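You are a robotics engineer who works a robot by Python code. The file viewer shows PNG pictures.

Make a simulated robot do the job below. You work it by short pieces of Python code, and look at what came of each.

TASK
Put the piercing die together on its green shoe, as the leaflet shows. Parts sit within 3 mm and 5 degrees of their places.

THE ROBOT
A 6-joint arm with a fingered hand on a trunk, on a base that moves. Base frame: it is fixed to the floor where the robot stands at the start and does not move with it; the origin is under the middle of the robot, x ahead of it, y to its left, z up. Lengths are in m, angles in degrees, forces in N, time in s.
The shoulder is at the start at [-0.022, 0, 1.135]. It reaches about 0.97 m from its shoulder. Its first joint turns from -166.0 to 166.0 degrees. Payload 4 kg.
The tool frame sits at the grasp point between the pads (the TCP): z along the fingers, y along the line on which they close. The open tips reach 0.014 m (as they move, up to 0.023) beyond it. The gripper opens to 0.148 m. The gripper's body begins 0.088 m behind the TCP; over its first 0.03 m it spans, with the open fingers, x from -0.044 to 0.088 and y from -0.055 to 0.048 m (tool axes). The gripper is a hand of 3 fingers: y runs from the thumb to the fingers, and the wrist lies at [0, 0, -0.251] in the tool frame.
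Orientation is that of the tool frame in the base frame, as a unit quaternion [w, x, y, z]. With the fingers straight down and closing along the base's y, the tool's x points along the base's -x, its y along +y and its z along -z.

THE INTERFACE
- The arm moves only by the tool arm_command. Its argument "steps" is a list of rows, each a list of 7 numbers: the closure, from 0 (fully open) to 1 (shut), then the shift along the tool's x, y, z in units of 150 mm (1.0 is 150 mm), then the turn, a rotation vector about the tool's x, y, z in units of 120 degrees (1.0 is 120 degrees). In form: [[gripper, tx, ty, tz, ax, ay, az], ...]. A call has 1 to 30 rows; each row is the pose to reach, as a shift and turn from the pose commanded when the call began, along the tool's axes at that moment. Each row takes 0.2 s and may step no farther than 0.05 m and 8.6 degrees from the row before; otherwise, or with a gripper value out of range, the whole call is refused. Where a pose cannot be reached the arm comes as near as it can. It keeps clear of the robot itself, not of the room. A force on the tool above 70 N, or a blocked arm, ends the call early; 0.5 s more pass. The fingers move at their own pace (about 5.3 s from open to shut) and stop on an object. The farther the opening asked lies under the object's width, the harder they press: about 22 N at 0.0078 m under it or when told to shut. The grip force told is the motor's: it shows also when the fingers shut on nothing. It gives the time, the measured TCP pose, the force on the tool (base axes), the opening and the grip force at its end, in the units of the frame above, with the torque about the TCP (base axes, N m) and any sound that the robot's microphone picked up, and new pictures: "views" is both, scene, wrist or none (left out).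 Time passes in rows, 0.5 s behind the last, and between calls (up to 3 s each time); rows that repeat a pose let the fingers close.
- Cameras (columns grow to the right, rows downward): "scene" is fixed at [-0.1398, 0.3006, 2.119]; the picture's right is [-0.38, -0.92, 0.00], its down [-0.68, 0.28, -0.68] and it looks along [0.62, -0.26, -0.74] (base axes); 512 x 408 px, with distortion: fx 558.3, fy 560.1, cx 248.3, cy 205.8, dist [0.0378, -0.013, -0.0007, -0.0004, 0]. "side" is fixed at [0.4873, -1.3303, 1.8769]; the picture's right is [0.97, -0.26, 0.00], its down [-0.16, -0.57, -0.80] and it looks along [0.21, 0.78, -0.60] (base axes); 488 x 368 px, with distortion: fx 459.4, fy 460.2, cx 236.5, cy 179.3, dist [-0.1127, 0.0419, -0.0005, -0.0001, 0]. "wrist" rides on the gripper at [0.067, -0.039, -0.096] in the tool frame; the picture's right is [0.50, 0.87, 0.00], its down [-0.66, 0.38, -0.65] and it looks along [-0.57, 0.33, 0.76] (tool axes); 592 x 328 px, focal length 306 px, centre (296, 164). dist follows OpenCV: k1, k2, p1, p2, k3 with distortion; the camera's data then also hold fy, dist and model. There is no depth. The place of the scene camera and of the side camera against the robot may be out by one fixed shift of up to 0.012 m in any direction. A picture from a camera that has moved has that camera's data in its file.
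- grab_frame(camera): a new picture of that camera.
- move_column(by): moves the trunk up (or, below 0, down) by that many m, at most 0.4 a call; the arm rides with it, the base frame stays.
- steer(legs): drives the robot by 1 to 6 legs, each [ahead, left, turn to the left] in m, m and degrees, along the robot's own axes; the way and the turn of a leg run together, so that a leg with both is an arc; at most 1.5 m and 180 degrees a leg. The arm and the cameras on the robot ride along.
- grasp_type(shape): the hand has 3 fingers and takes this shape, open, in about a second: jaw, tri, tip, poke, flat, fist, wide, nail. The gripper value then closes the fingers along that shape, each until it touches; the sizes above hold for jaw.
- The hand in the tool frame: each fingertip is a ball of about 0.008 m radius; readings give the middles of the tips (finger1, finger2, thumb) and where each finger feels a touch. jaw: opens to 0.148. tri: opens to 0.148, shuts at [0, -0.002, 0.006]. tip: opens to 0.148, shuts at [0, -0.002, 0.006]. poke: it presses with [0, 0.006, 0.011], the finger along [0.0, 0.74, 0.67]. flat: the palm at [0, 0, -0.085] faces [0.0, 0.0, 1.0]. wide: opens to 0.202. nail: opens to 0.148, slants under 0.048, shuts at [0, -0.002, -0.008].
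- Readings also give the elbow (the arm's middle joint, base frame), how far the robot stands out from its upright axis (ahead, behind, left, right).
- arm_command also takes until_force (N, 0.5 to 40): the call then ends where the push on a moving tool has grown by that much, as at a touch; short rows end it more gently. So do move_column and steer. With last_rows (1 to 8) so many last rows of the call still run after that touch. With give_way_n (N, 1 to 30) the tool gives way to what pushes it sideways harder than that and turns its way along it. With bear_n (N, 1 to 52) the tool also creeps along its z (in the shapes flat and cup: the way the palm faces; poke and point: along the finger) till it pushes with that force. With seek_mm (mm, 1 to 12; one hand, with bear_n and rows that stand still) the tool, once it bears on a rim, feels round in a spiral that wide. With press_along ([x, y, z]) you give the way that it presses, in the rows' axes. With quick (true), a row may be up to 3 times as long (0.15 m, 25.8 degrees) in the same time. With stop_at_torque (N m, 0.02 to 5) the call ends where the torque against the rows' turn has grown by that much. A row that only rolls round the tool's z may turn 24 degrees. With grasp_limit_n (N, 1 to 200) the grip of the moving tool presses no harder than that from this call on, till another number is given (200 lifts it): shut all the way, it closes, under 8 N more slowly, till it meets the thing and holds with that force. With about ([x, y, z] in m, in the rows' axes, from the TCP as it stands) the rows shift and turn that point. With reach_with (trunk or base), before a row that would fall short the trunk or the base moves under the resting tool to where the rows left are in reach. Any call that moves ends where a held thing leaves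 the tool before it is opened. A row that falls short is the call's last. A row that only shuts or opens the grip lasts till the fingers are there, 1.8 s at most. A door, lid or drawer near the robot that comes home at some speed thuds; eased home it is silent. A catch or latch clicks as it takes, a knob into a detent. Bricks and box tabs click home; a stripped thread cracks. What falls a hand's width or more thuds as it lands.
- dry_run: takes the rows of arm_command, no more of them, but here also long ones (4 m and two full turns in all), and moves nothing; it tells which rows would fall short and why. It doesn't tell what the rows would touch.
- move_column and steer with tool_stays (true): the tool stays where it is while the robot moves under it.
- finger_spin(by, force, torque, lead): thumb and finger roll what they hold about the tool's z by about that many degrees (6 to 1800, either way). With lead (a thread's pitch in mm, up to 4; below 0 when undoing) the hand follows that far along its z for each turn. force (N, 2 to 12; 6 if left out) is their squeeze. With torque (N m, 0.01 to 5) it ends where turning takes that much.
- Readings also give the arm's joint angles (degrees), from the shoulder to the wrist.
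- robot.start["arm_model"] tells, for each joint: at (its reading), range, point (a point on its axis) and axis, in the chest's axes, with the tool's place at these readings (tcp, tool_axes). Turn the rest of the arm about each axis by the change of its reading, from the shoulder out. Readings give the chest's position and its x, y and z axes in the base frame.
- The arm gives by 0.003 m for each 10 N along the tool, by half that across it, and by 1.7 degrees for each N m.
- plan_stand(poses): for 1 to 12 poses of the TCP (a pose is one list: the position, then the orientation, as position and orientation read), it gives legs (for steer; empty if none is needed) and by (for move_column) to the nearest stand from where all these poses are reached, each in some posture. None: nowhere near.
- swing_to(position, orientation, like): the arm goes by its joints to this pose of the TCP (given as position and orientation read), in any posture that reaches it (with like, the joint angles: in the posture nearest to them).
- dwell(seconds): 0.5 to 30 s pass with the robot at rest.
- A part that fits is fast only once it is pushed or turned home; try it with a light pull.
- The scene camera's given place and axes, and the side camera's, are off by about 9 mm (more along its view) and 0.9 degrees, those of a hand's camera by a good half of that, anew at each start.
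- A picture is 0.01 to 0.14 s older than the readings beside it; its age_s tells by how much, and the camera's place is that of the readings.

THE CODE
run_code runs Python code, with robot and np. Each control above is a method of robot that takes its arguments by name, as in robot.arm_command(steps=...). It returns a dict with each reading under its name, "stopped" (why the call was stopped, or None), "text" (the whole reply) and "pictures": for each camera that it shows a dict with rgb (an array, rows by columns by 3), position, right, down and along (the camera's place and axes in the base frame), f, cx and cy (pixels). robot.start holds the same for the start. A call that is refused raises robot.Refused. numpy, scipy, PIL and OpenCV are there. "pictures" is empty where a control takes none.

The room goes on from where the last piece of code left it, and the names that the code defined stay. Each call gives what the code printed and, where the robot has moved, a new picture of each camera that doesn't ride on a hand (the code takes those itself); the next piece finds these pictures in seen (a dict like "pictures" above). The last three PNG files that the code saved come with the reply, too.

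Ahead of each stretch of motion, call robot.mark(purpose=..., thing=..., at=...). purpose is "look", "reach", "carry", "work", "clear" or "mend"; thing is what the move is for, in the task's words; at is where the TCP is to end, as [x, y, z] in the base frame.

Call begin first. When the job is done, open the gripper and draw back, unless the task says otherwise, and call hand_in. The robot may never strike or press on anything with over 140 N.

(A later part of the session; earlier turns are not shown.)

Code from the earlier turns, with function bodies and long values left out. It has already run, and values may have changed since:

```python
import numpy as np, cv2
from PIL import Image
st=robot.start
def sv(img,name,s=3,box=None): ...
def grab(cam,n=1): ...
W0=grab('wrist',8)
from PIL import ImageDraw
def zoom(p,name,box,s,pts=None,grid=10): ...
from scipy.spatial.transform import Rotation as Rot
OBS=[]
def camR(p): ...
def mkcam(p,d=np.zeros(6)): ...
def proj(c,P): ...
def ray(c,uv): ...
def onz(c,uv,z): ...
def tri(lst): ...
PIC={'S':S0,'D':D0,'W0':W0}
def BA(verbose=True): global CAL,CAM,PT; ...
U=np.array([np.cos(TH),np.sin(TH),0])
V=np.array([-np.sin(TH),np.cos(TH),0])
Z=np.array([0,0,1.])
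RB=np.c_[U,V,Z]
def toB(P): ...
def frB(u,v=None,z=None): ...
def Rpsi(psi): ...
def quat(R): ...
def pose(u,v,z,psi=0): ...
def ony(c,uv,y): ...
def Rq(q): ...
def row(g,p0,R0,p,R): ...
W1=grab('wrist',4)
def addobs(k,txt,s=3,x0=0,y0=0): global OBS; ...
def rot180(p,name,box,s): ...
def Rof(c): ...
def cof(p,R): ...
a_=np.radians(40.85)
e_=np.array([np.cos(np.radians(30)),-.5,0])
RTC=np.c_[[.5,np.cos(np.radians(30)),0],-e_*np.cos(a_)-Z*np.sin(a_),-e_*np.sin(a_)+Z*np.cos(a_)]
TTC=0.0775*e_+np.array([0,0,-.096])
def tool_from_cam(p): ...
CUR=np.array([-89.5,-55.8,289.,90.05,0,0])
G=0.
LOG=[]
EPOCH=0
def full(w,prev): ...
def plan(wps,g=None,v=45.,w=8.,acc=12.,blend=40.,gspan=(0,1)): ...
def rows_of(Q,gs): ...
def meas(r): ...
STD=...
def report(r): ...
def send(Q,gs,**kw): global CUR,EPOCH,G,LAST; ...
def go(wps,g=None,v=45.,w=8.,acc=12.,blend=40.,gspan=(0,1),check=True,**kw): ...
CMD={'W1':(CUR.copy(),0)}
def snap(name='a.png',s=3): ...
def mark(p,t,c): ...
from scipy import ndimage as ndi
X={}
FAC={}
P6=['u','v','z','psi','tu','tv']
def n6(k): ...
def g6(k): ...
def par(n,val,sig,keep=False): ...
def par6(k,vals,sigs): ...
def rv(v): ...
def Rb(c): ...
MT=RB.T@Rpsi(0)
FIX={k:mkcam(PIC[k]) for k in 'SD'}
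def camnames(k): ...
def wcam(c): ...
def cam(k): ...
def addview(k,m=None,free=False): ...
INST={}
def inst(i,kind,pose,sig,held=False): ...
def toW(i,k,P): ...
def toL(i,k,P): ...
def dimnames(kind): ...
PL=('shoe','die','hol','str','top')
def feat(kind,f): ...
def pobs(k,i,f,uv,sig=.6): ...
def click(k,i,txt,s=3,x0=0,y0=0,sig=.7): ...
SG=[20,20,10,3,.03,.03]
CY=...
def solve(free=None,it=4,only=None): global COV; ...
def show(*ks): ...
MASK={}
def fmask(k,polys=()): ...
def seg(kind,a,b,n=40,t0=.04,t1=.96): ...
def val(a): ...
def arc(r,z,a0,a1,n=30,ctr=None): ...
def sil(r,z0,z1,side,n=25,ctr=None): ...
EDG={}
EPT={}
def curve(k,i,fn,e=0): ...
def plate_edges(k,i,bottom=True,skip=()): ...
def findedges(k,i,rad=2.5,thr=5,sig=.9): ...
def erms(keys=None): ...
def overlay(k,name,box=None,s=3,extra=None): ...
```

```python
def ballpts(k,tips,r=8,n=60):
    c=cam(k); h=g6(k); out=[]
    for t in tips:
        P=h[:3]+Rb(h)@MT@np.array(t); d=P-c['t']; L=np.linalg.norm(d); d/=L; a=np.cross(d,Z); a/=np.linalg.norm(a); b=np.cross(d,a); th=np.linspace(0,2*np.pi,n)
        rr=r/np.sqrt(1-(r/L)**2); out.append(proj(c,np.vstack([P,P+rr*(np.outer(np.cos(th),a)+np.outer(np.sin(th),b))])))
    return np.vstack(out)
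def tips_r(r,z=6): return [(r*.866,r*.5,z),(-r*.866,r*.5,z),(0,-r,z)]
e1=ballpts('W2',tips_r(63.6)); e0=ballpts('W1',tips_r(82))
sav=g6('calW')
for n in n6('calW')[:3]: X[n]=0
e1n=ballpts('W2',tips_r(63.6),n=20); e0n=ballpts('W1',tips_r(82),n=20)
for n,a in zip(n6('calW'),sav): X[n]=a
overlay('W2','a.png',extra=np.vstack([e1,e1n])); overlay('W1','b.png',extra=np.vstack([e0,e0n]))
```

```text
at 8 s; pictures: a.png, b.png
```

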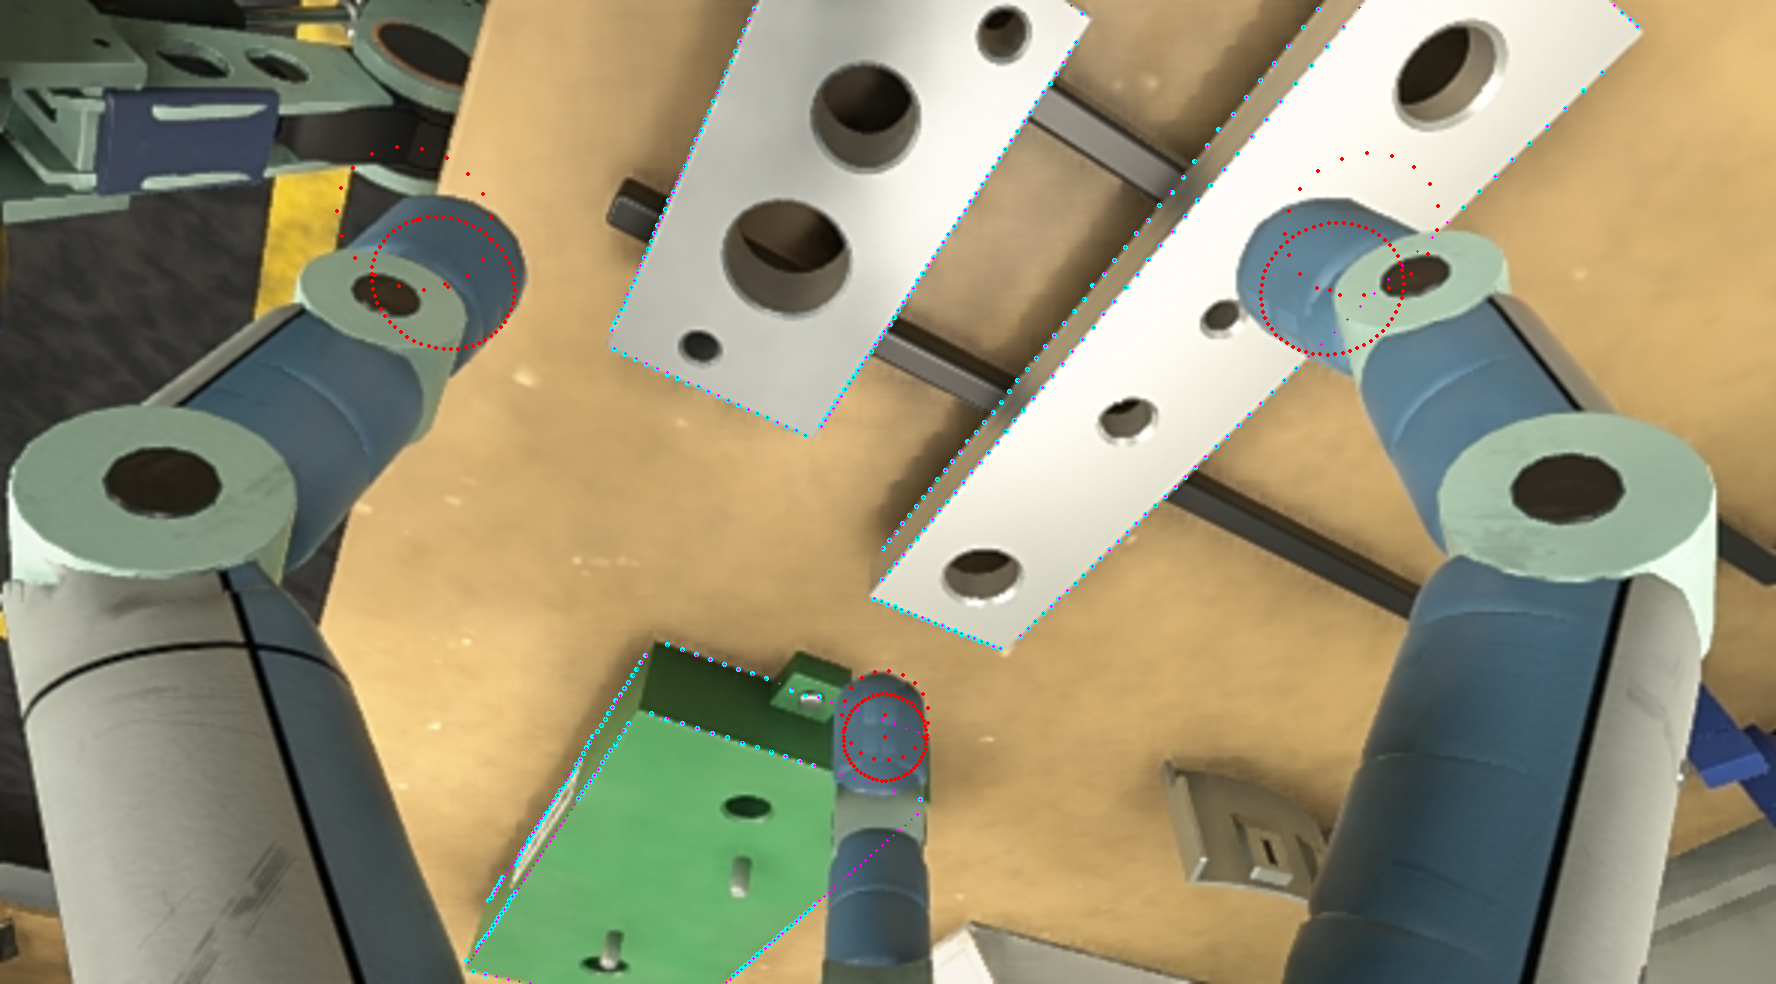

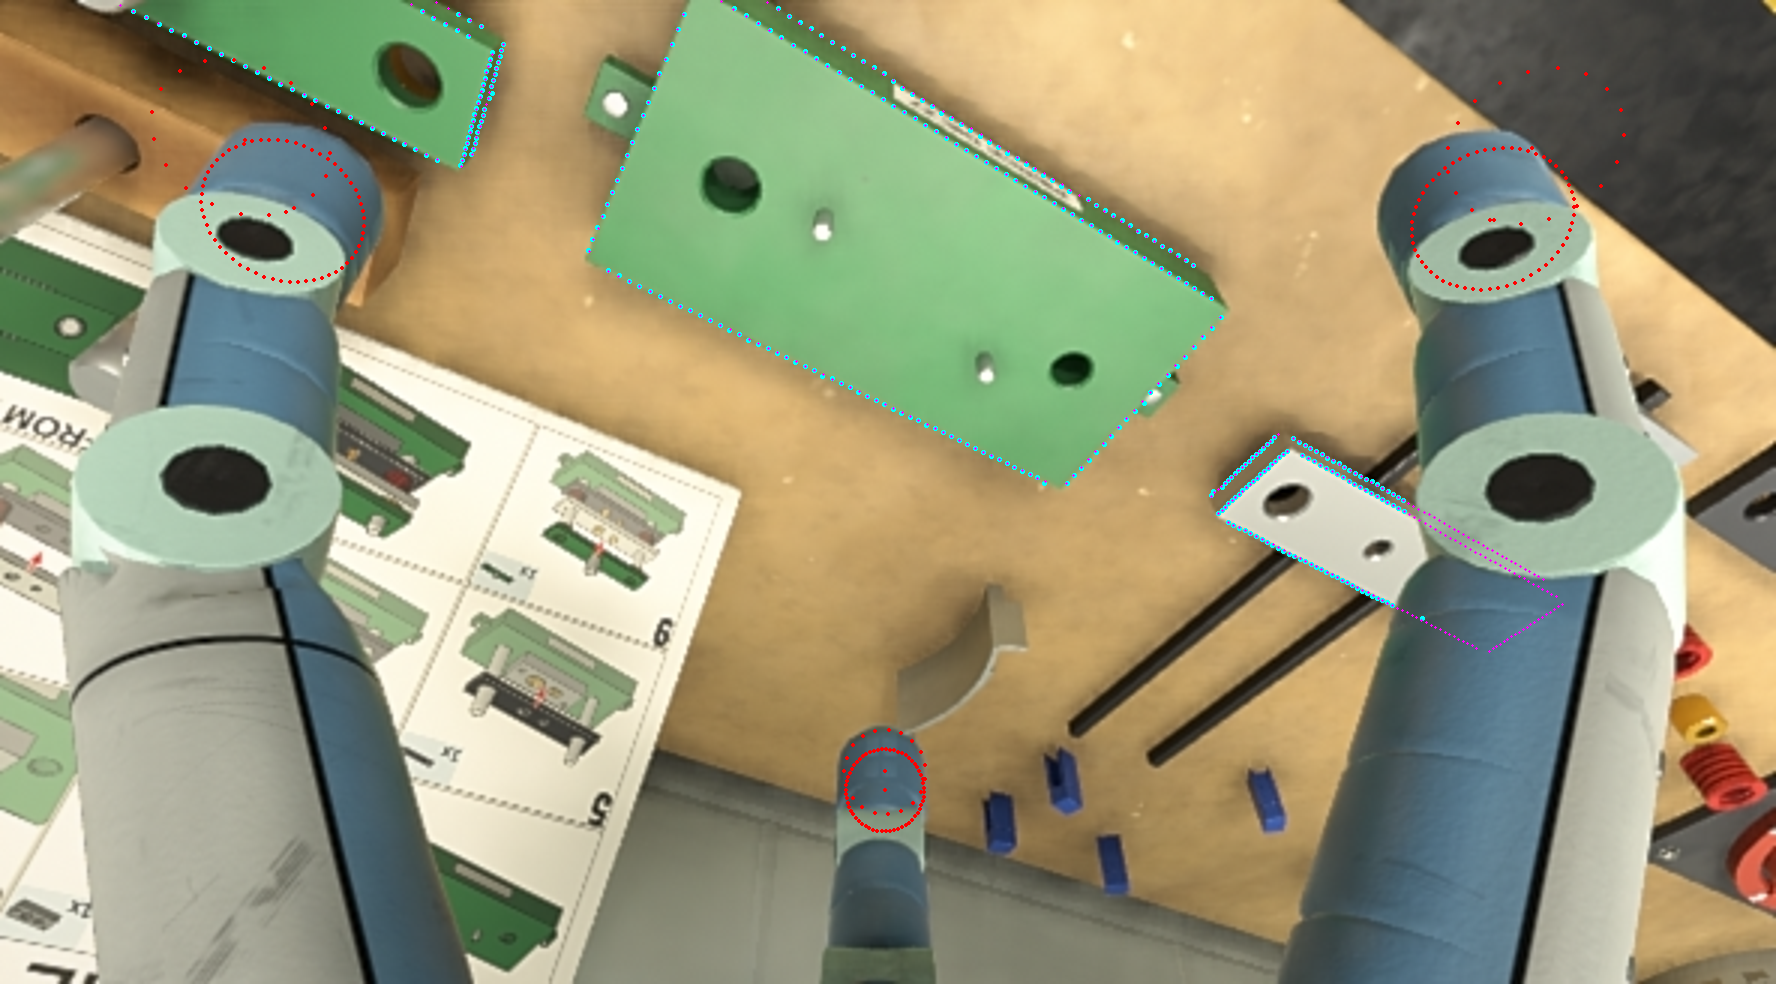

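```python
par('tip.r',8.5,.5)
def tipobs(k,r,pts,z=6):
    T=[np.array(t) for t in tips_r(r,z)]
    def f():
        c=wcam(np.zeros(6)); out=[]
        for t,pp in zip(T,pts):
            if len(pp)==0: continue
            d=ray(c,np.array(pp)/3-.5); out.append(np.linalg.norm(np.cross(d,MT@t-c['t']),axis=1)-X['tip.r'])
        return np.concatenate(out)/.7
    FAC['tip:'+k]=(n6('calW')+['tip.r'],f,True)
tipobs('W2',63.6,[[(1335,198),(1280,211),(1242,255),(1240,295)],[(880,673),(848,686),(912,686),(834,720),(925,720)],[(440,195),(490,209),(522,252),(523,290)]])
tipobs('W1',82,[[(1490,131),(1430,145),(1386,185),(1378,220)],[(880,726),(850,738),(912,738),(838,775),(923,775)],[(280,123),(335,135),(375,180),(382,215)]])
solve(it=3)
show('tip','calW','Shoe','Die0','Hol0','Str0','Top0','W1','W2','ep0','g','die','shoe','hol','str','top','tab_s1')
print(FAC['tip:W2'][1]()*.7,FAC['tip:W1'][1]()*.7)
c=cam('W2'); zt=X['Die0.z']
def W(k,xy,z,s=3): return onz(cam(k),np.array(xy)/s-.5,z)
print('rail',W('W2',[(606,216),(622,196),(872,352),(884,333),(1031,118),(1047,95)],zt-22))
for nm,a,b in [('hL',(811,117),(921,117)),('hR',(723,258),(851,258)),('dL',(977,34),(1031,34)),('dR',(679,347),(722,347))]: print(nm,np.linalg.norm(np.diff(W('W2',[a,b],zt),axis=0)))
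```

```text
tip r=8.88(0.23)
calW u=1.06(0.31) v=-3.10(0.41) z=-10.40(0.57) psi=0.36(0.07) tu=-0.00(0.07) tv=-0.33(0.08)
Shoe u=-7.98(0.58) v=3.74(0.56) z=34.87(0.79) psi=0.01(0.10) tu=0.01(0.03) tv=-0.00(0.03)
Die0 u=-97.64(0.51) v=322.78(0.52) z=37.49(0.78) psi=-0.07(0.14) tu=-0.00(0.03) tv=-0.00(0.03)
Hol0 u=2.24(0.55) v=322.77(0.53) z=29.63(0.81) psi=-0.10(0.11) tu=-0.01(0.03) tv=-0.00(0.03)
Str0 u=-120.32(0.80) v=561.36(0.74) z=15.54(0.99) psi=180.00(0.17) tu=-0.00(0.03) tv=-0.00(0.03)
Top0 u=18.72(0.98) v=-287.23(0.85) z=26.50(1.14) psi=180.27(0.19) tu=0.00(0.03) tv=-0.00(0.03)
W1 u=-89.46(0.47) v=-55.90(0.47) z=288.76(0.47) psi=90.02(0.05) tu=-0.04(0.05) tv=0.02(0.06)
W2 u=-82.71(0.46) v=324.24(0.47) z=125.40(0.45) psi=-0.06(0.05) tu=-0.05(0.05) tv=-0.16(0.06)
ep0 u=-0.08(0.49) v=0.07(0.49) z=0.07(0.53) psi=-0.03(0.06) tu=-0.02(0.08) tv=-0.02(0.08)
g p=84.79(0.24) hL=20.13(0.36) hR=-15.81(0.32) dLu=15.06(0.33) dRu=-7.99(0.35) dv=46.89(0.24) dH=13.61(0.51)
die L=114.90(0.38) W=55.77(0.18) T=21.37(0.40)
shoe L=248.70(0.42) W=119.29(0.26) T=30.64(0.29)
hol L=219.62(0.44) W=52.24(0.18) T=13.91(0.25)
str L=219.28(0.61) W=51.72(0.42) T=10.74(0.41)
top L=219.69(0.69) W=52.61(0.39) T=13.12(1.04) H=36.73(1.36)
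tab_s1 u=49.13(1.07) v=188.36(0.93) z=3.44(1.33) psi=0.00(0.01) tu=0.00(0.01) tv=0.00(0.01)
[ 0.4819  0.0307 -0.1117 -0.1723 -0.2145  0.1205 -0.268   0.3699 -0.3399  0.1086  0.234   0.008  -0.1166] [-0.4347 -0.4393  0.2807  0.4291  0.2385  0.5103  0.3836  0.1816 -0.1734 -0.3561  0.0996  0.0653  0.1622]
rail [[-137.4262  284.5378   15.4891]
 [-135.7782  291.2671   15.4891]
 [ -63.052   283.6049   15.4891]
 [ -63.1956  290.2949   15.4891]
 [ -62.3777  354.9847   15.4891]
 [ -62.2519  360.8115   15.4891]]
hL 22.16715541745024
hR 28.592027964619998
dL 10.286199940291684
dR 10.31262564557855
at 8 s; pictures: none, as the robot has not moved
```

```python
def gc(gap): return 1-gap/148.
def grip(gap,n=2,**kw): return send(np.array([CUR]*n),np.array([gc(gap)]*n),**kw)
mark('reach','die block',(-85.6,322.8,35))
go([(-85.6,322.8,75),(-85.6,322.8,35)],g=gc(100),v=25,acc=8,gspan=(0,.7))
grip(71)
k=snap()
```

```text
rows 7
t 9.2 stop: None | cmd [-85.6 322.8  35.    0.    0.    0. ] meas [-86.   321.09  35.2   -0.11  -0.16   0.02]
  F(uvz) [-0.4 -0.4  0.4] T [-0.   -0.01  0.01] gap 0.0996 grip 0.1 tips [[49.7, 29.1, 5.9], [-49.6, 28.9, 5.9], [-0.3, -57.3, 5.4]]
  q [-31.5, 23.5, 0.0, 130.6, -11.1, 20.2, 41.7] {"joints allow a turn about the tool's z of": [130.0, -210.0]}
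t 10.7 stop: None | cmd [-85.6 322.8  35.    0.    0.    0. ] meas [-85.18 321.36  37.1   -0.11  -0.02  -0.16]
  F(uvz) [0.3 0.9 0.5] T [-0.02  0.02 -0.01] gap 0.0677 grip 2.5 tips [[30.1, 21.4, 4.8], [-29.8, 21.0, 5.1], [-0.4, -46.9, 5.5]]
  q [-31.4, 23.4, 0.0, 130.7, -11.1, 20.2, 41.8] {'mean force': [0.33, 0.1, 0.41], 'touch': [[0.0304, 0.0147, 0.005], [-0.0296, 0.0149, 0.0052], [0.0002, -0.0407, 0.0059]], "joints allow a turn about the tool's z of": [130.0, -210.0]}
W3 tool from cam [-86.31 321.99  35.94  -0.14  -0.02  -0.18]
at 11 s; pictures: scene, side, a.png
```

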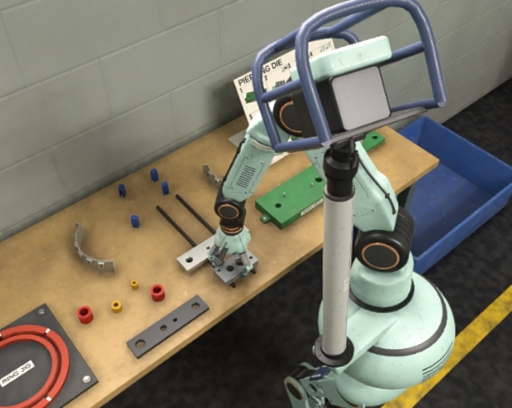

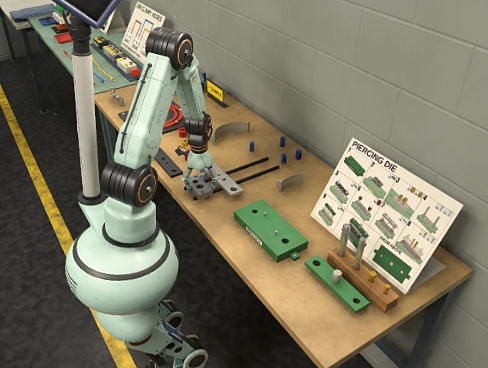

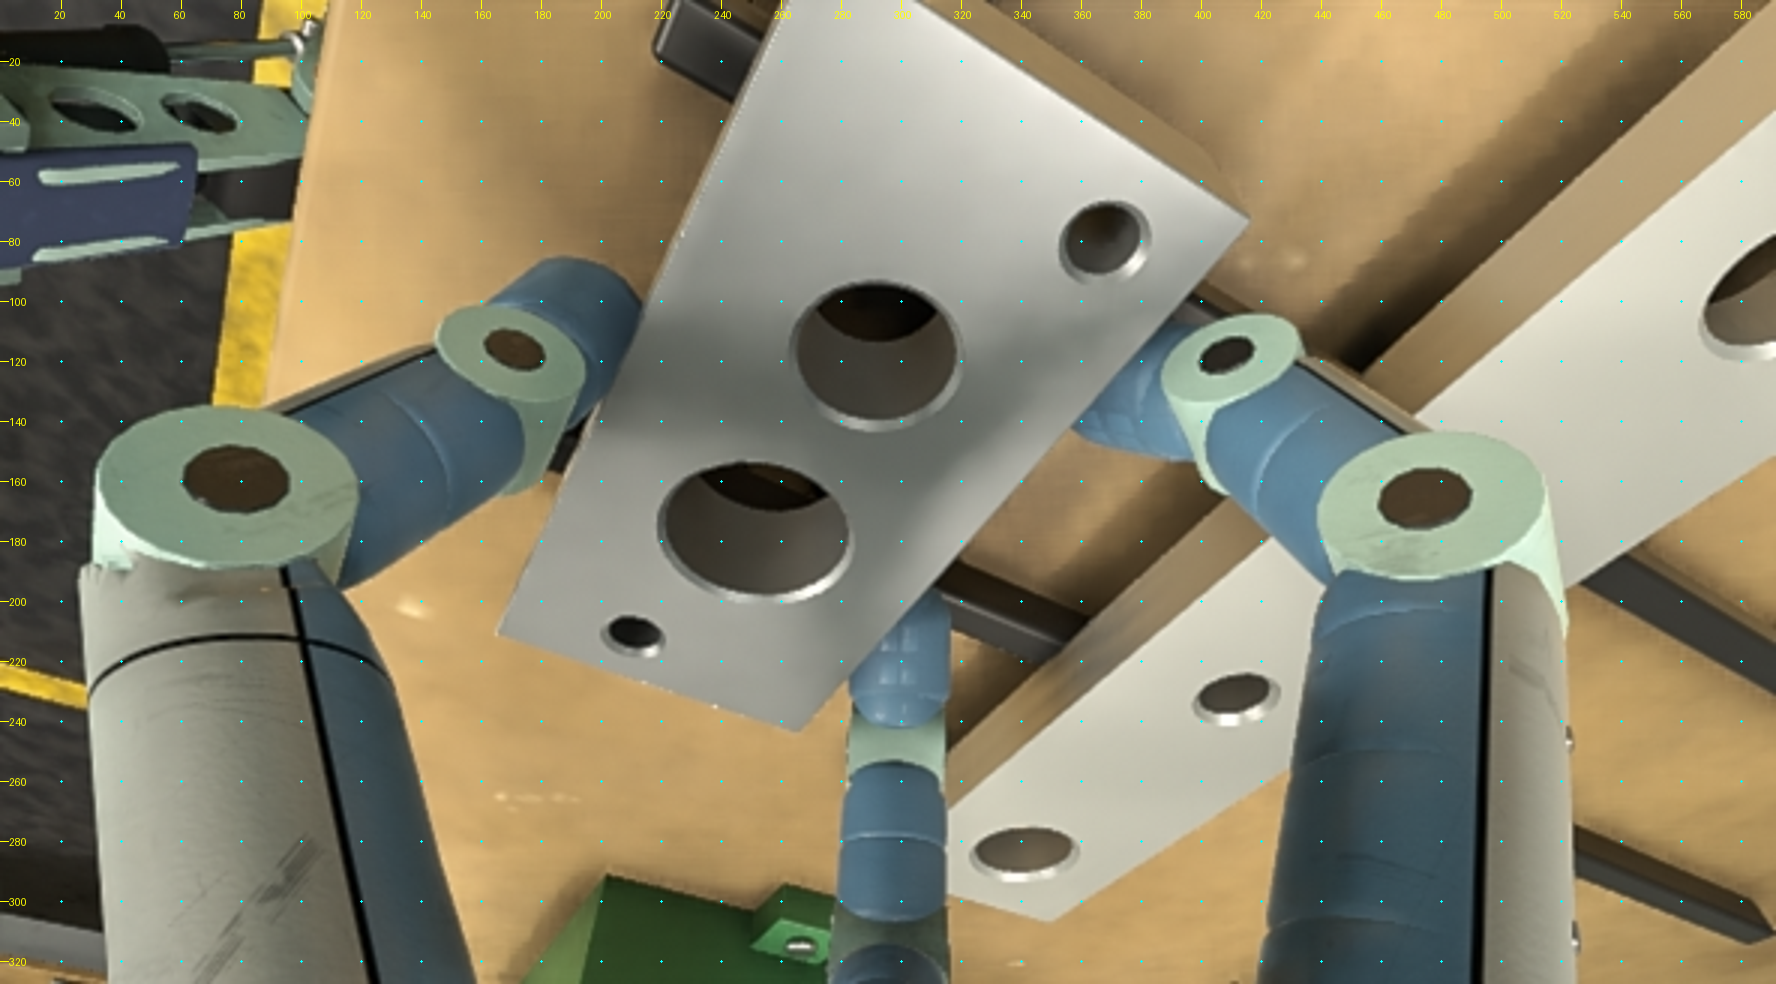

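```python
addview('W3',meas(LAST))
grip(0,grasp_limit_n=15)
k=snap(); addview(k,meas(LAST))
```

```text
t 11.5 stop: None | cmd [-85.6 322.8  35.    0.    0.    0. ] meas [-84.96 321.4   36.7    0.05  -0.02  -0.16]
  F(uvz) [2.8 0.3 0.3] T [-0.01  0.07 -0.04] gap 0.067 grip 14.7 tips [[27.9, 20.4, 5.3], [-29.0, 20.1, 4.4], [0.1, -45.7, 6.2]]
  q [-31.4, 23.5, 0.0, 130.5, -10.8, 20.3, 41.4] {'mean force': [1.13, 0.6, 0.22], 'touch': [[0.0284, 0.0149, 0.0044], [-0.0299, 0.0156, 0.0048], [-0.0002, -0.0408, 0.0059]], "joints allow a turn about the tool's z of": [130.0, -210.0]}
W4 tool from cam [-85.97 322.03  35.56  -0.12  -0.03  -0.05]
at 12 s; pictures: scene, side, a.png
```

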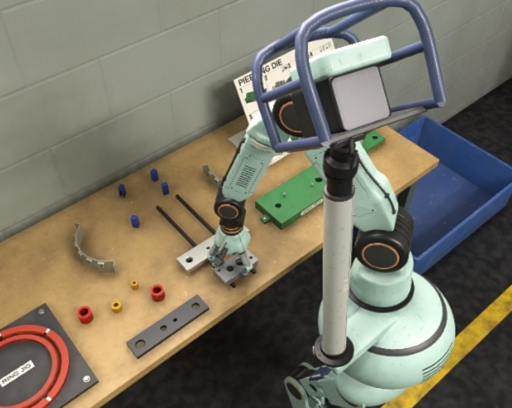

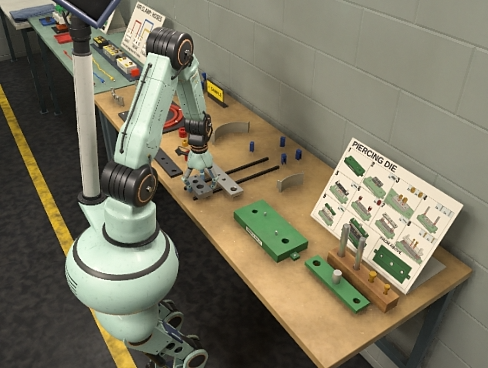

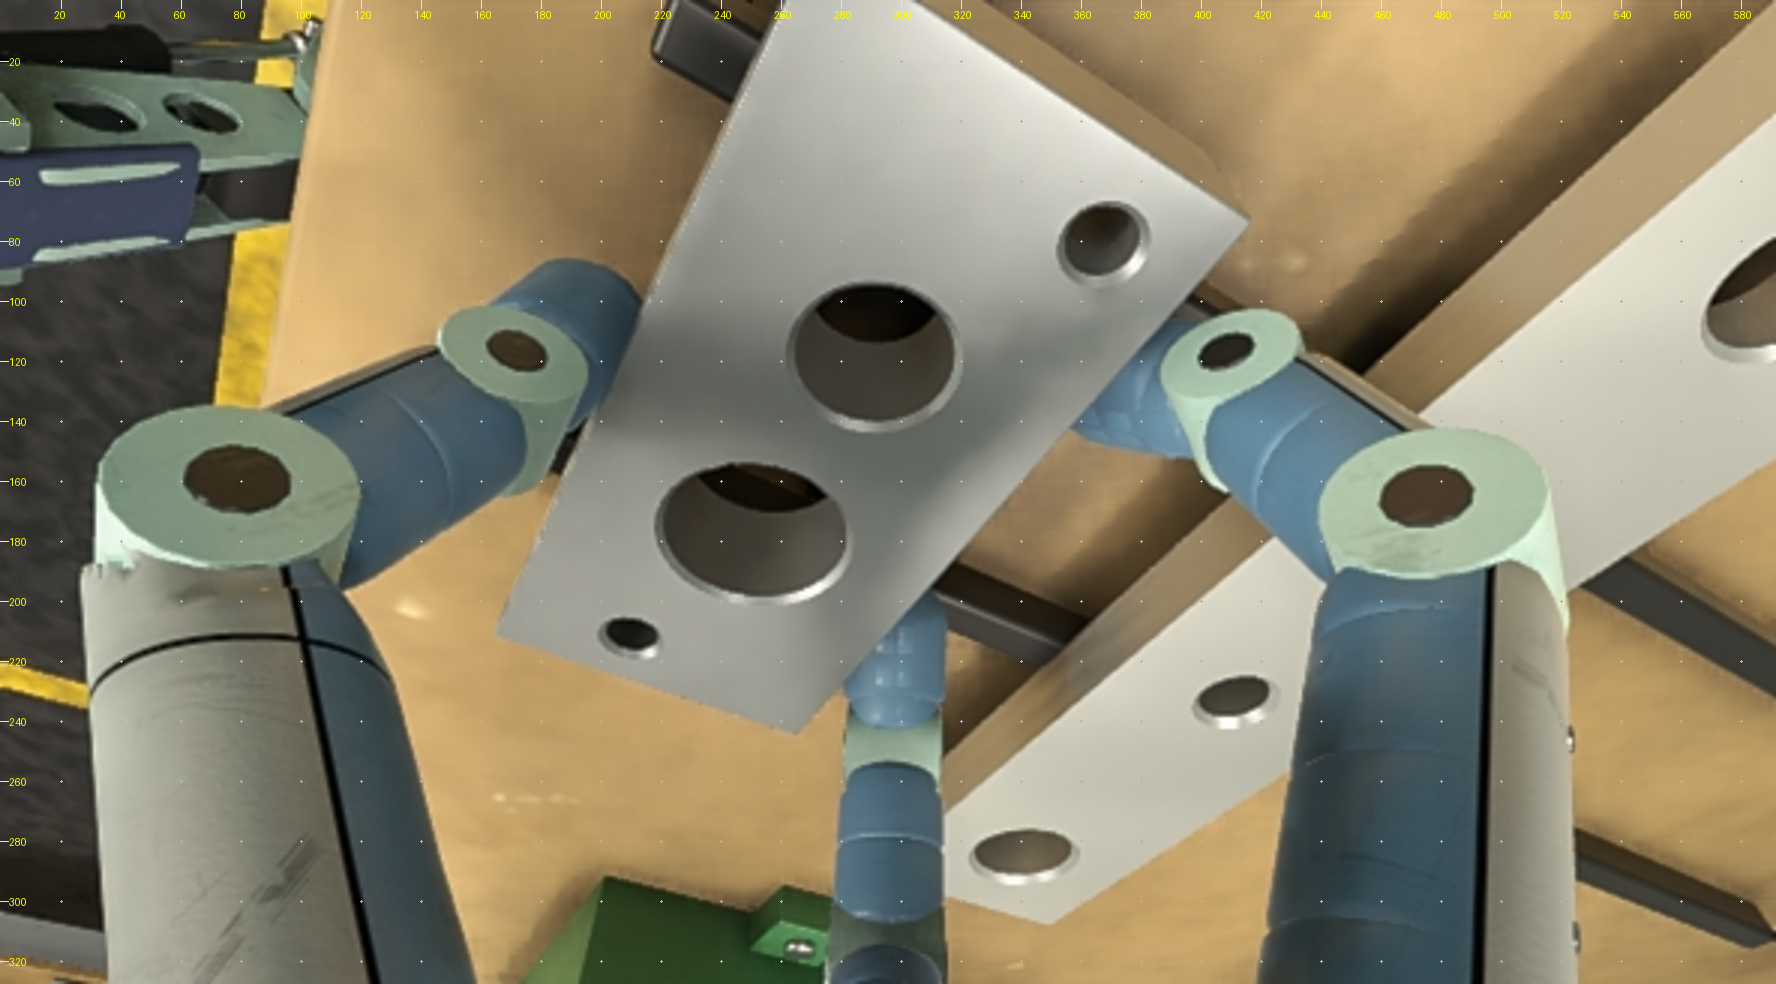

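```python
mark('carry','die block',(4.6,3.7,54.5))
r=go([(-85.6,322.8,105),(4.6,3.7,105),(4.6,3.7,78)],v=35,acc=7,blend=35,grasp_limit_n=20)
k=snap(); addview(k,meas(LAST))
```

```text
rows 17
!! STOPPED: CUR needs a resync
t 13.2 stop: stopped in row 7: the held thing left the tool; the commanded pose is now the measured one | cmd [ 4.6  3.7 78.   0.   0.   0. ] meas [-64.05 242.17 104.5    0.05   0.16  -0.02]
  F(uvz) [-0.4 -0.6  0. ] T [ 0.01 -0.03  0.  ] gap 0.0733 grip 0.0 tips [[16.1, 9.5, 6.1], [-16.7, 8.9, 6.0], [-0.4, -22.0, 5.7]]
  q [-18.9, 11.2, 0.0, 132.2, -4.3, 29.9, 22.6] {"joints allow a turn about the tool's z of": [150.0, -190.0], 'stopped in row 7': 'the held thing left the tool; the commanded pose is now the measured one'}
W5 tool from cam [-64.1  244.45 102.79  -0.03   0.13  -0.07]
at 13 s; pictures: scene, side, a.png
```

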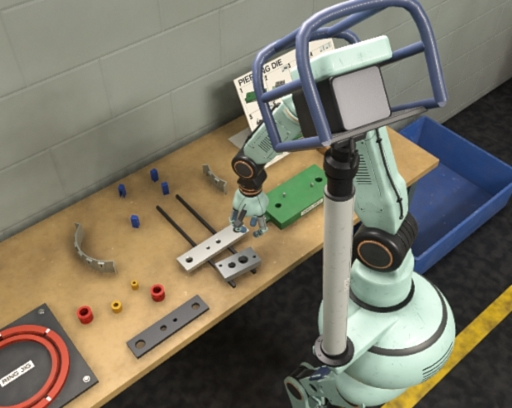

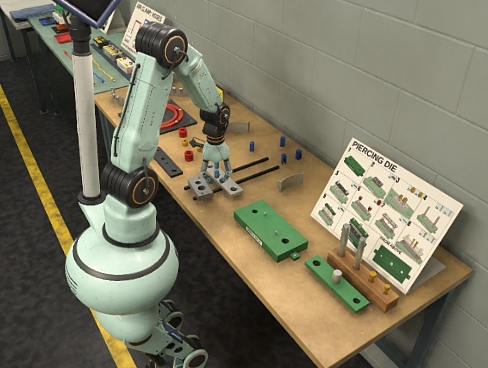

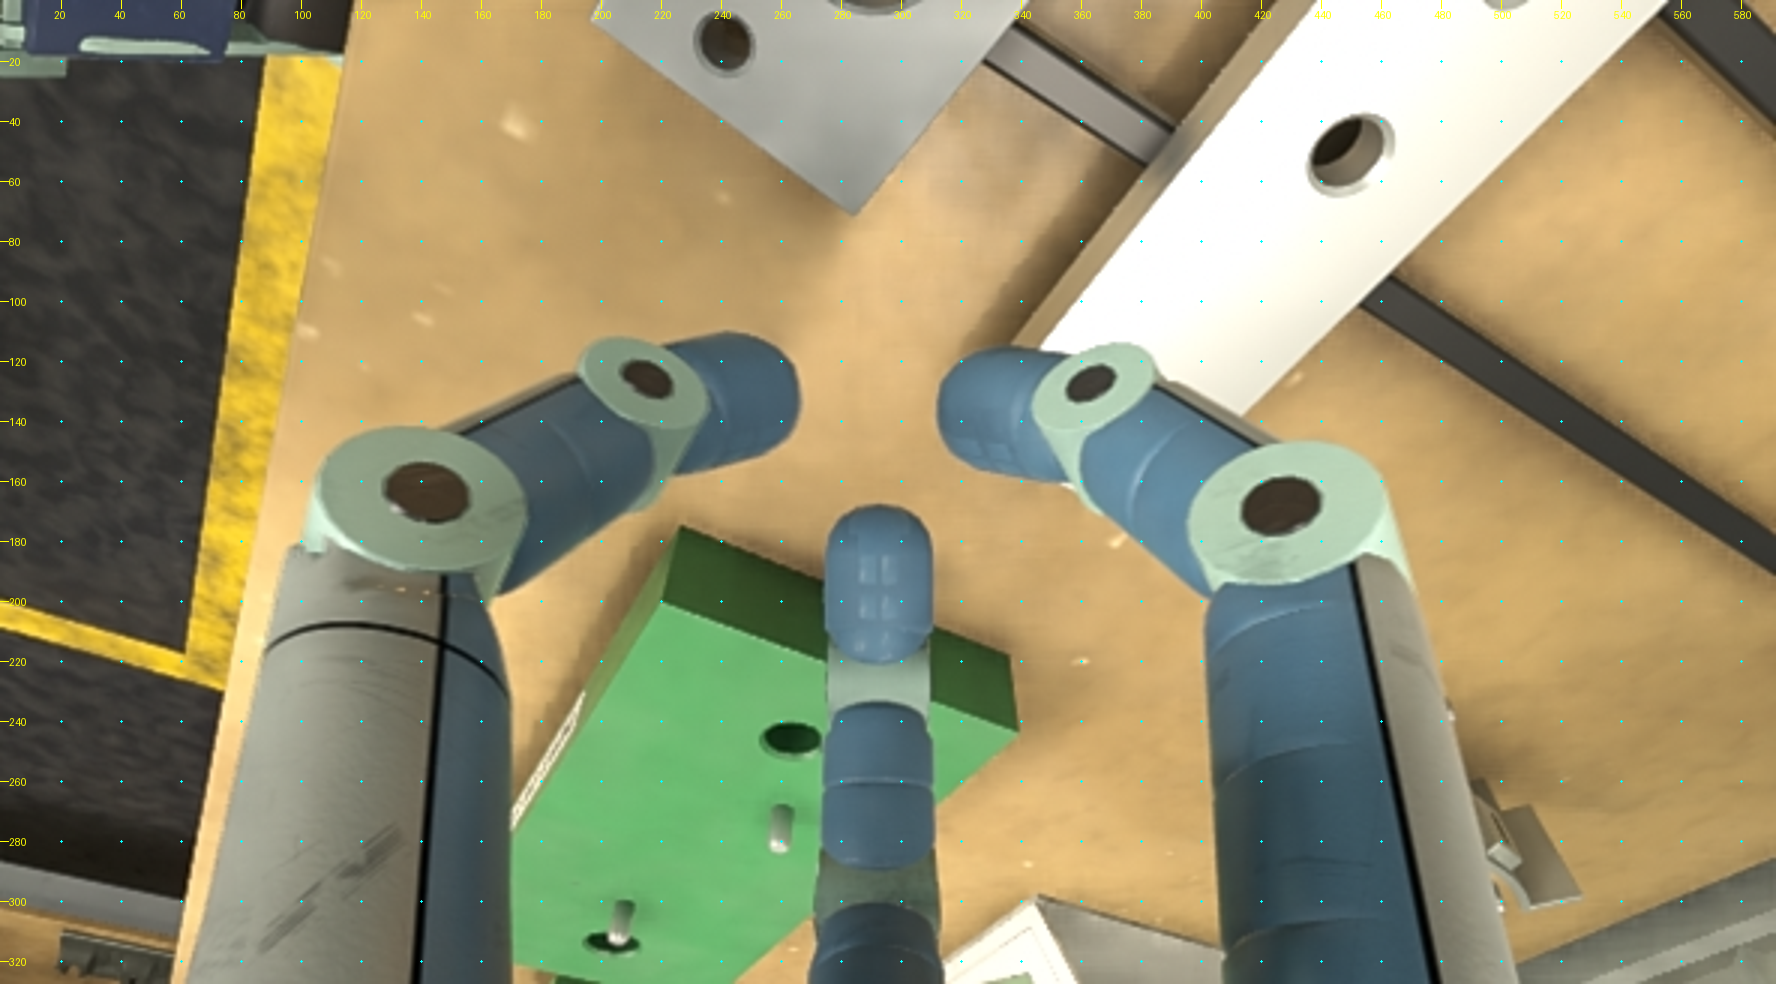

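```python
for l in LOG[-3:]: print(l[4]); print('--')
def resync(k=None):
    global CUR,EPOCH
    m=meas(LAST)
    t=tool_from_cam(PIC[k] if k else grab('wrist')); t[3]+=360*np.round((m[3]-t[3])/360)
    CUR=(m+t)/2; EPOCH+=1
    if k: CMD[k]=(CUR.copy(),EPOCH); addview(k,m)
    print('resync',CUR.round(2))
resync('W5')
def refit(k,ii,rads=(4,2,1.5),free=None,glob=False):
    for rad in rads:
        for i in ii: findedges(k,i,rad=rad)
        solve(free=n6(k)+(free or []),it=3)
    if glob: solve(it=2)
    erms([(k,i) for i in ii])
click('W3','Die0','RN 496,634;RF 798,732;LF 1251,218;dL 1104,242;hL 876,356;hR 755,532;dR 633,636')
click('W3','Hol0','RF 1052,922;hR 1236,699;pR 1024,855')
click('W3','Shoe','LNb 607,874')
for i in ['Die0','Hol0']: EDG[('W3',i)]=plate_edges('W3',i)
solve(it=2); refit('W3',['Die0','Hol0'])
inst('Die1','die',[-97,312,37.5,-8,0,0],[20,20,10,20,.03,.03])
click('W5','Die1','RN 590,18;RF 854,216;dR 724,44')
click('W5','Shoe','LN 660,601;LNb 681,525;LF 1020,732;LFb 1009,655;pL 791,739;dL 779,846;dR 620,941')
click('W5','Hol0','hR 1351,155')
solve(free=n6('W5')+n6('Die1'))
for i in ['Die1','Hol0','Shoe']: EDG[('W5',i)]=plate_edges('W5',i)
refit('W5',['Die1','Hol0','Shoe'],free=n6('Die1'),glob=True)
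show('calW','Shoe','Die0','Die1','Hol0','W3','W5','g','die','hol')
S1=grab('scene',4); D1=grab('side',4)
zoom(S1,'a.png',(165,200,275,300),10); zoom(D1,'b.png',(160,130,270,220),10)
```

```text
time_s: 10.7
position: [0.7126, 0.0018, 0.8811]
orientation: [0.001, 0.594, 0.804, 0.001]
wrist_force: [0.0, 0.9, 0.5]
mean force: [0.33, 0.1, 0.41]
ft_torque: [-0.02, 0.01, -0.01]
finger_gap: 0.0677
grasp_force: 2.5
shape: jaw
fingertips: [[0.0301, 0.0214, 0.0048], [-0.0298, 0.021, 0.0051], [-0.0004, -0.0469, 0.0055]]
touch: [[0.0304, 0.0147, 0.005], [-0.0296, 0.0149, 0.0052], [0.0002, -0.0407, 0.0059]]
joint angles: [-31.4, 23.4, 0.0, 130.7, -11.1, 20.2, 41.8]
elbow: [0.6241, -0.1288, 1.4422]
joints allow a turn about the tool's z of: [130.0, -210.0]
trunk travel left (down, up): [-0.283, 0.034]
robot x, y, heading: [0.4885, -0.2683, 17.5]
stands out: [0.354, 0.271, 0.352, 0.26]
chest position: [0.4387, -0.2845, 1.1382]
chest axes: [[0.9479, 0.2938, -0.1229], [-0.296, 0.9552, 0.0], [0.1174, 0.0363, 0.9924]]
--
time_s: 11.5
position: [0.7128, 0.0019, 0.8807]
orientation: [0.001, 0.593, 0.805, 0.001]
wrist_force: [2.6, 1.1, 0.3]
mean force: [1.13, 0.6, 0.22]
ft_torque: [-0.03, 0.06, -0.04]
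finger_gap: 0.067
grasp_force: 14.7
shape: jaw
fingertips: [[0.0279, 0.0204, 0.0053], [-0.029, 0.0201, 0.0044], [0.0001, -0.0457, 0.0062]]
touch: [[0.0284, 0.0149, 0.0044], [-0.0299, 0.0156, 0.0048], [-0.0002, -0.0408, 0.0059]]
joint angles: [-31.4, 23.5, 0.0, 130.5, -10.8, 20.3, 41.4]
elbow: [0.6261, -0.1253, 1.4426]
joints allow a turn about the tool's z of: [130.0, -210.0]
trunk travel left (down, up): [-0.283, 0.034]
robot x, y, heading: [0.4885, -0.2683, 17.5]
stands out: [0.355, 0.271, 0.352, 0.26]
chest position: [0.4388, -0.2845, 1.1382]
chest axes: [[0.9479, 0.2937, -0.123], [-0.296, 0.9552, 0.0], [0.1175, 0.0364, 0.9924]]
--
time_s: 13.2
position: [0.7562, -0.0676, 0.9485]
orientation: [-0.001, 0.593, 0.805, 0.001]
wrist_force: [-0.2, -0.7, 0.0]
ft_torque: [0.02, -0.02, 0.0]
finger_gap: 0.0733
grasp_force: 0.0
shape: jaw
fingertips: [[0.0161, 0.0095, 0.0061], [-0.0167, 0.0089, 0.006], [-0.0004, -0.022, 0.0057]]
joint angles: [-18.9, 11.2, 0.0, 132.2, -4.3, 29.9, 22.6]
elbow: [0.5992, -0.1998, 1.4809]
joints allow a turn about the tool's z of: [150.0, -190.0]
trunk travel left (down, up): [-0.283, 0.034]
robot x, y, heading: [0.4885, -0.2683, 17.5]
stands out: [0.374, 0.272, 0.352, 0.26]
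chest position: [0.4384, -0.2847, 1.1382]
chest axes: [[0.948, 0.2939, -0.1226], [-0.2961, 0.9552, 0.0001], [0.1171, 0.0362, 0.9925]]
stopped in row 7: the held thing left the tool; the commanded pose is now the measured one
--
resync [-64.08 243.31 103.64   0.01   0.15  -0.05]
W3 Die0 104 med 0.28 | W3 Hol0 109 med 0.13 | 
W5 Die1 40 med 0.14 | W5 Hol0 65 med 0.07 | W5 Shoe 106 med 0.12 | 
calW u=1.03(0.29) v=-3.19(0.38) z=-10.33(0.55) psi=0.33(0.05) tu=0.02(0.06) tv=-0.34(0.07)
Shoe u=-7.98(0.45) v=3.77(0.44) z=35.37(0.67) psi=0.03(0.09) tu=0.00(0.03) tv=-0.00(0.03)
Die0 u=-97.77(0.38) v=322.69(0.39) z=38.01(0.66) psi=0.07(0.10) tu=-0.00(0.03) tv=-0.00(0.03)
Die1 u=-94.81(0.50) v=311.96(0.62) z=37.51(1.30) psi=-8.17(0.30) tu=-0.00(0.03) tv=-0.00(0.03)
Hol0 u=2.08(0.42) v=322.70(0.41) z=30.16(0.68) psi=-0.10(0.10) tu=0.00(0.03) tv=0.00(0.03)
W3 u=-85.21(0.31) v=322.20(0.33) z=35.71(0.33) psi=-0.09(0.05) tu=-0.06(0.05) tv=-0.17(0.05)
W5 u=-64.39(0.33) v=242.97(0.38) z=103.77(0.37) psi=-0.00(0.04) tu=0.16(0.05) tv=-0.05(0.06)
g p=84.77(0.22) hL=20.25(0.24) hR=-15.80(0.22) dLu=15.11(0.21) dRu=-8.00(0.21) dv=46.86(0.17) dH=13.72(0.40)
die L=114.92(0.30) W=55.80(0.15) T=21.37(0.39)
hol L=219.50(0.40) W=52.13(0.14) T=13.97(0.13)
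at 15 s; pictures: a.png, b.png
```

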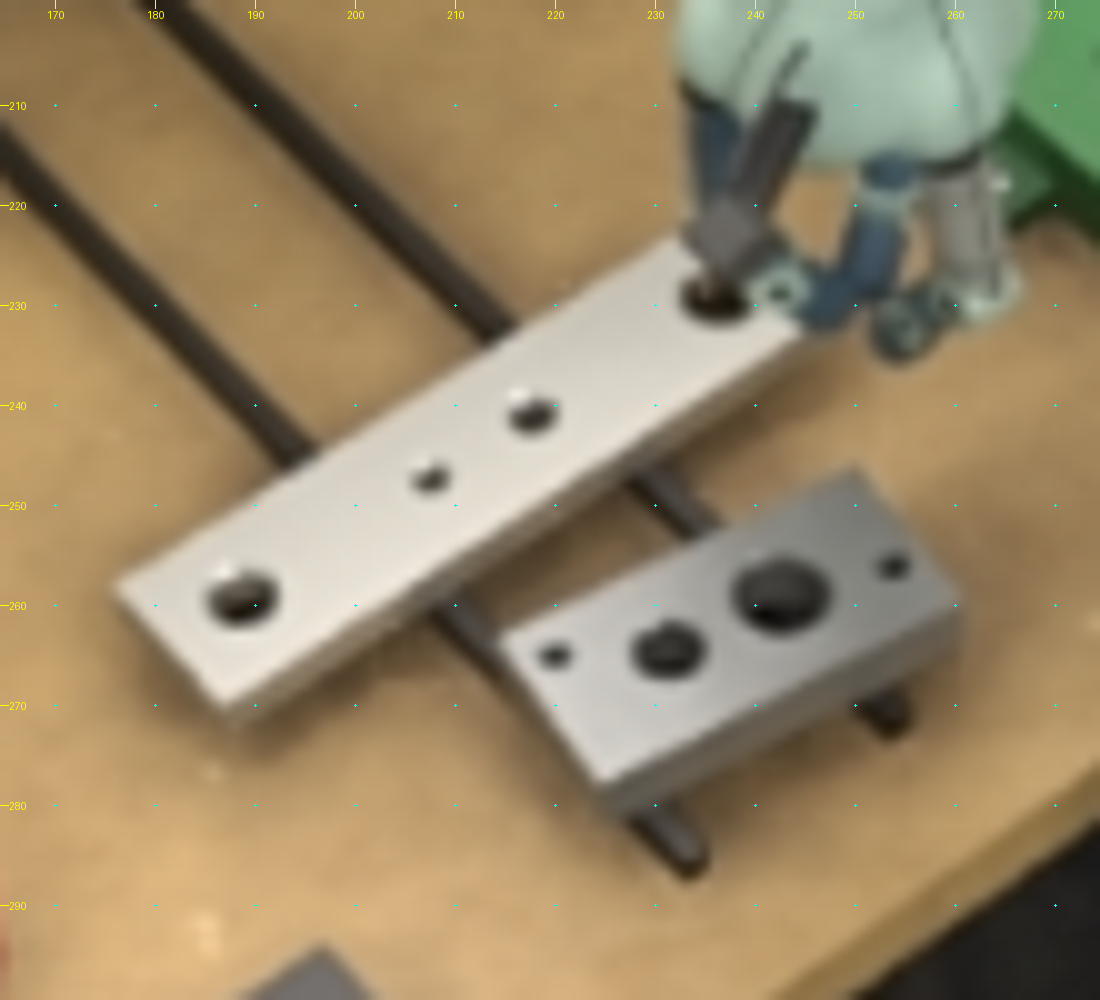

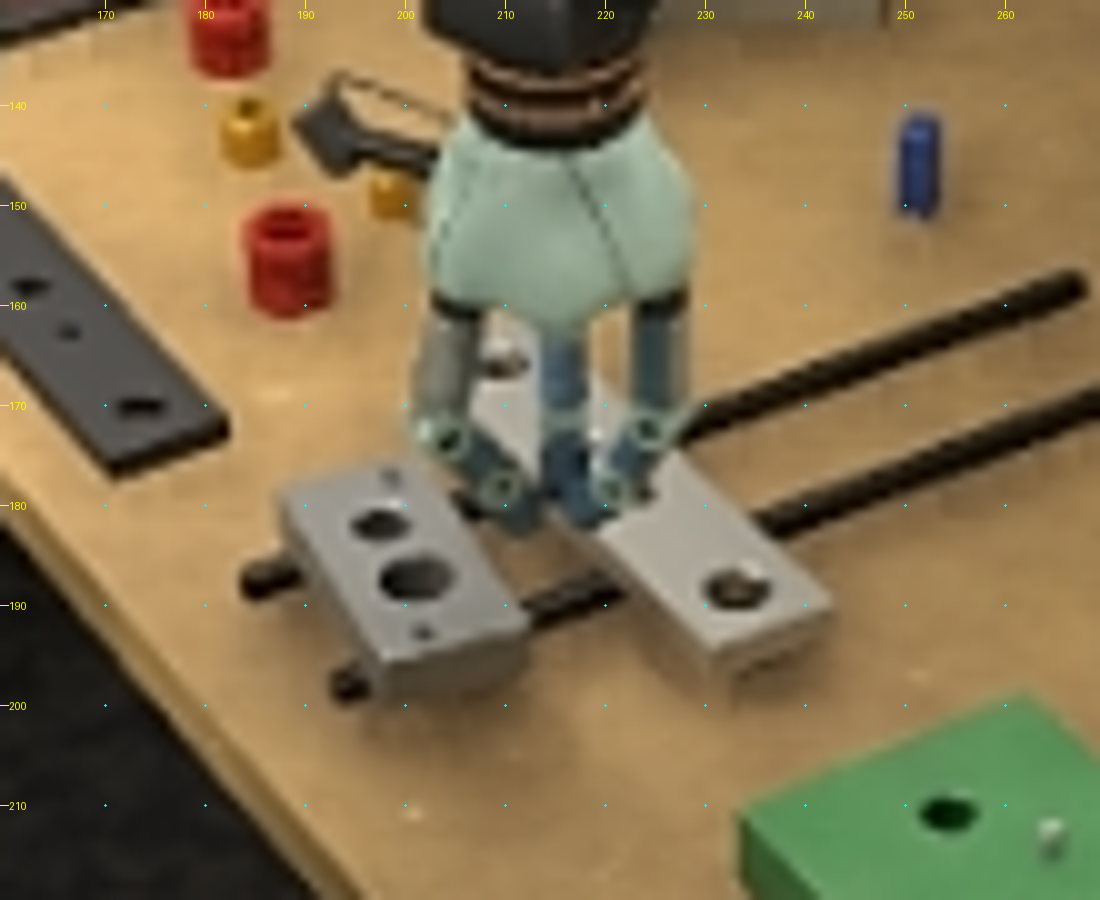

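```python
def at(i,du=0,dv=0,z=0,dpsi=0):
    c=g6(i); p=c[:3]+Rb(c)@np.array([du,dv,0]); return np.array([p[0],p[1],z,c[3]+dpsi,0,0])
def up(c,dz): c=np.array(c,float); c[2]+=dz; return c
tg=at('Die1',18,1.2,31.5)
mark('mend','die block',tg)
G=gc(101)
go([up(tg,65),up(tg,30)],v=8,acc=4,w=2,grasp_limit_n=200)
k=snap(); addview(k,meas(LAST))
```

```text
rows 14
t 18.1 stop: None | cmd [-76.82 310.59  61.5   -8.17   0.     0.  ] meas [-77.22 308.85  62.    -8.12  -0.1   -0.06]
  F(uvz) [0.6 0.5 0.3] T [ 0.02  0.02 -0.03] gap 0.099 grip 0.0 tips [[50.1, 28.9, 6.7], [-50.4, 28.8, 6.2], [-0.4, -58.3, 6.0]]
  q [-29.4, 19.4, 0.0, 130.2, -8.6, 24.4, 45.3] {"joints allow a turn about the tool's z of": [120.0, -210.0]}
W6 tool from cam [-77.77 310.21  62.32  -8.17  -0.06  -0.09]
at 18 s; pictures: scene, side, a.png
```

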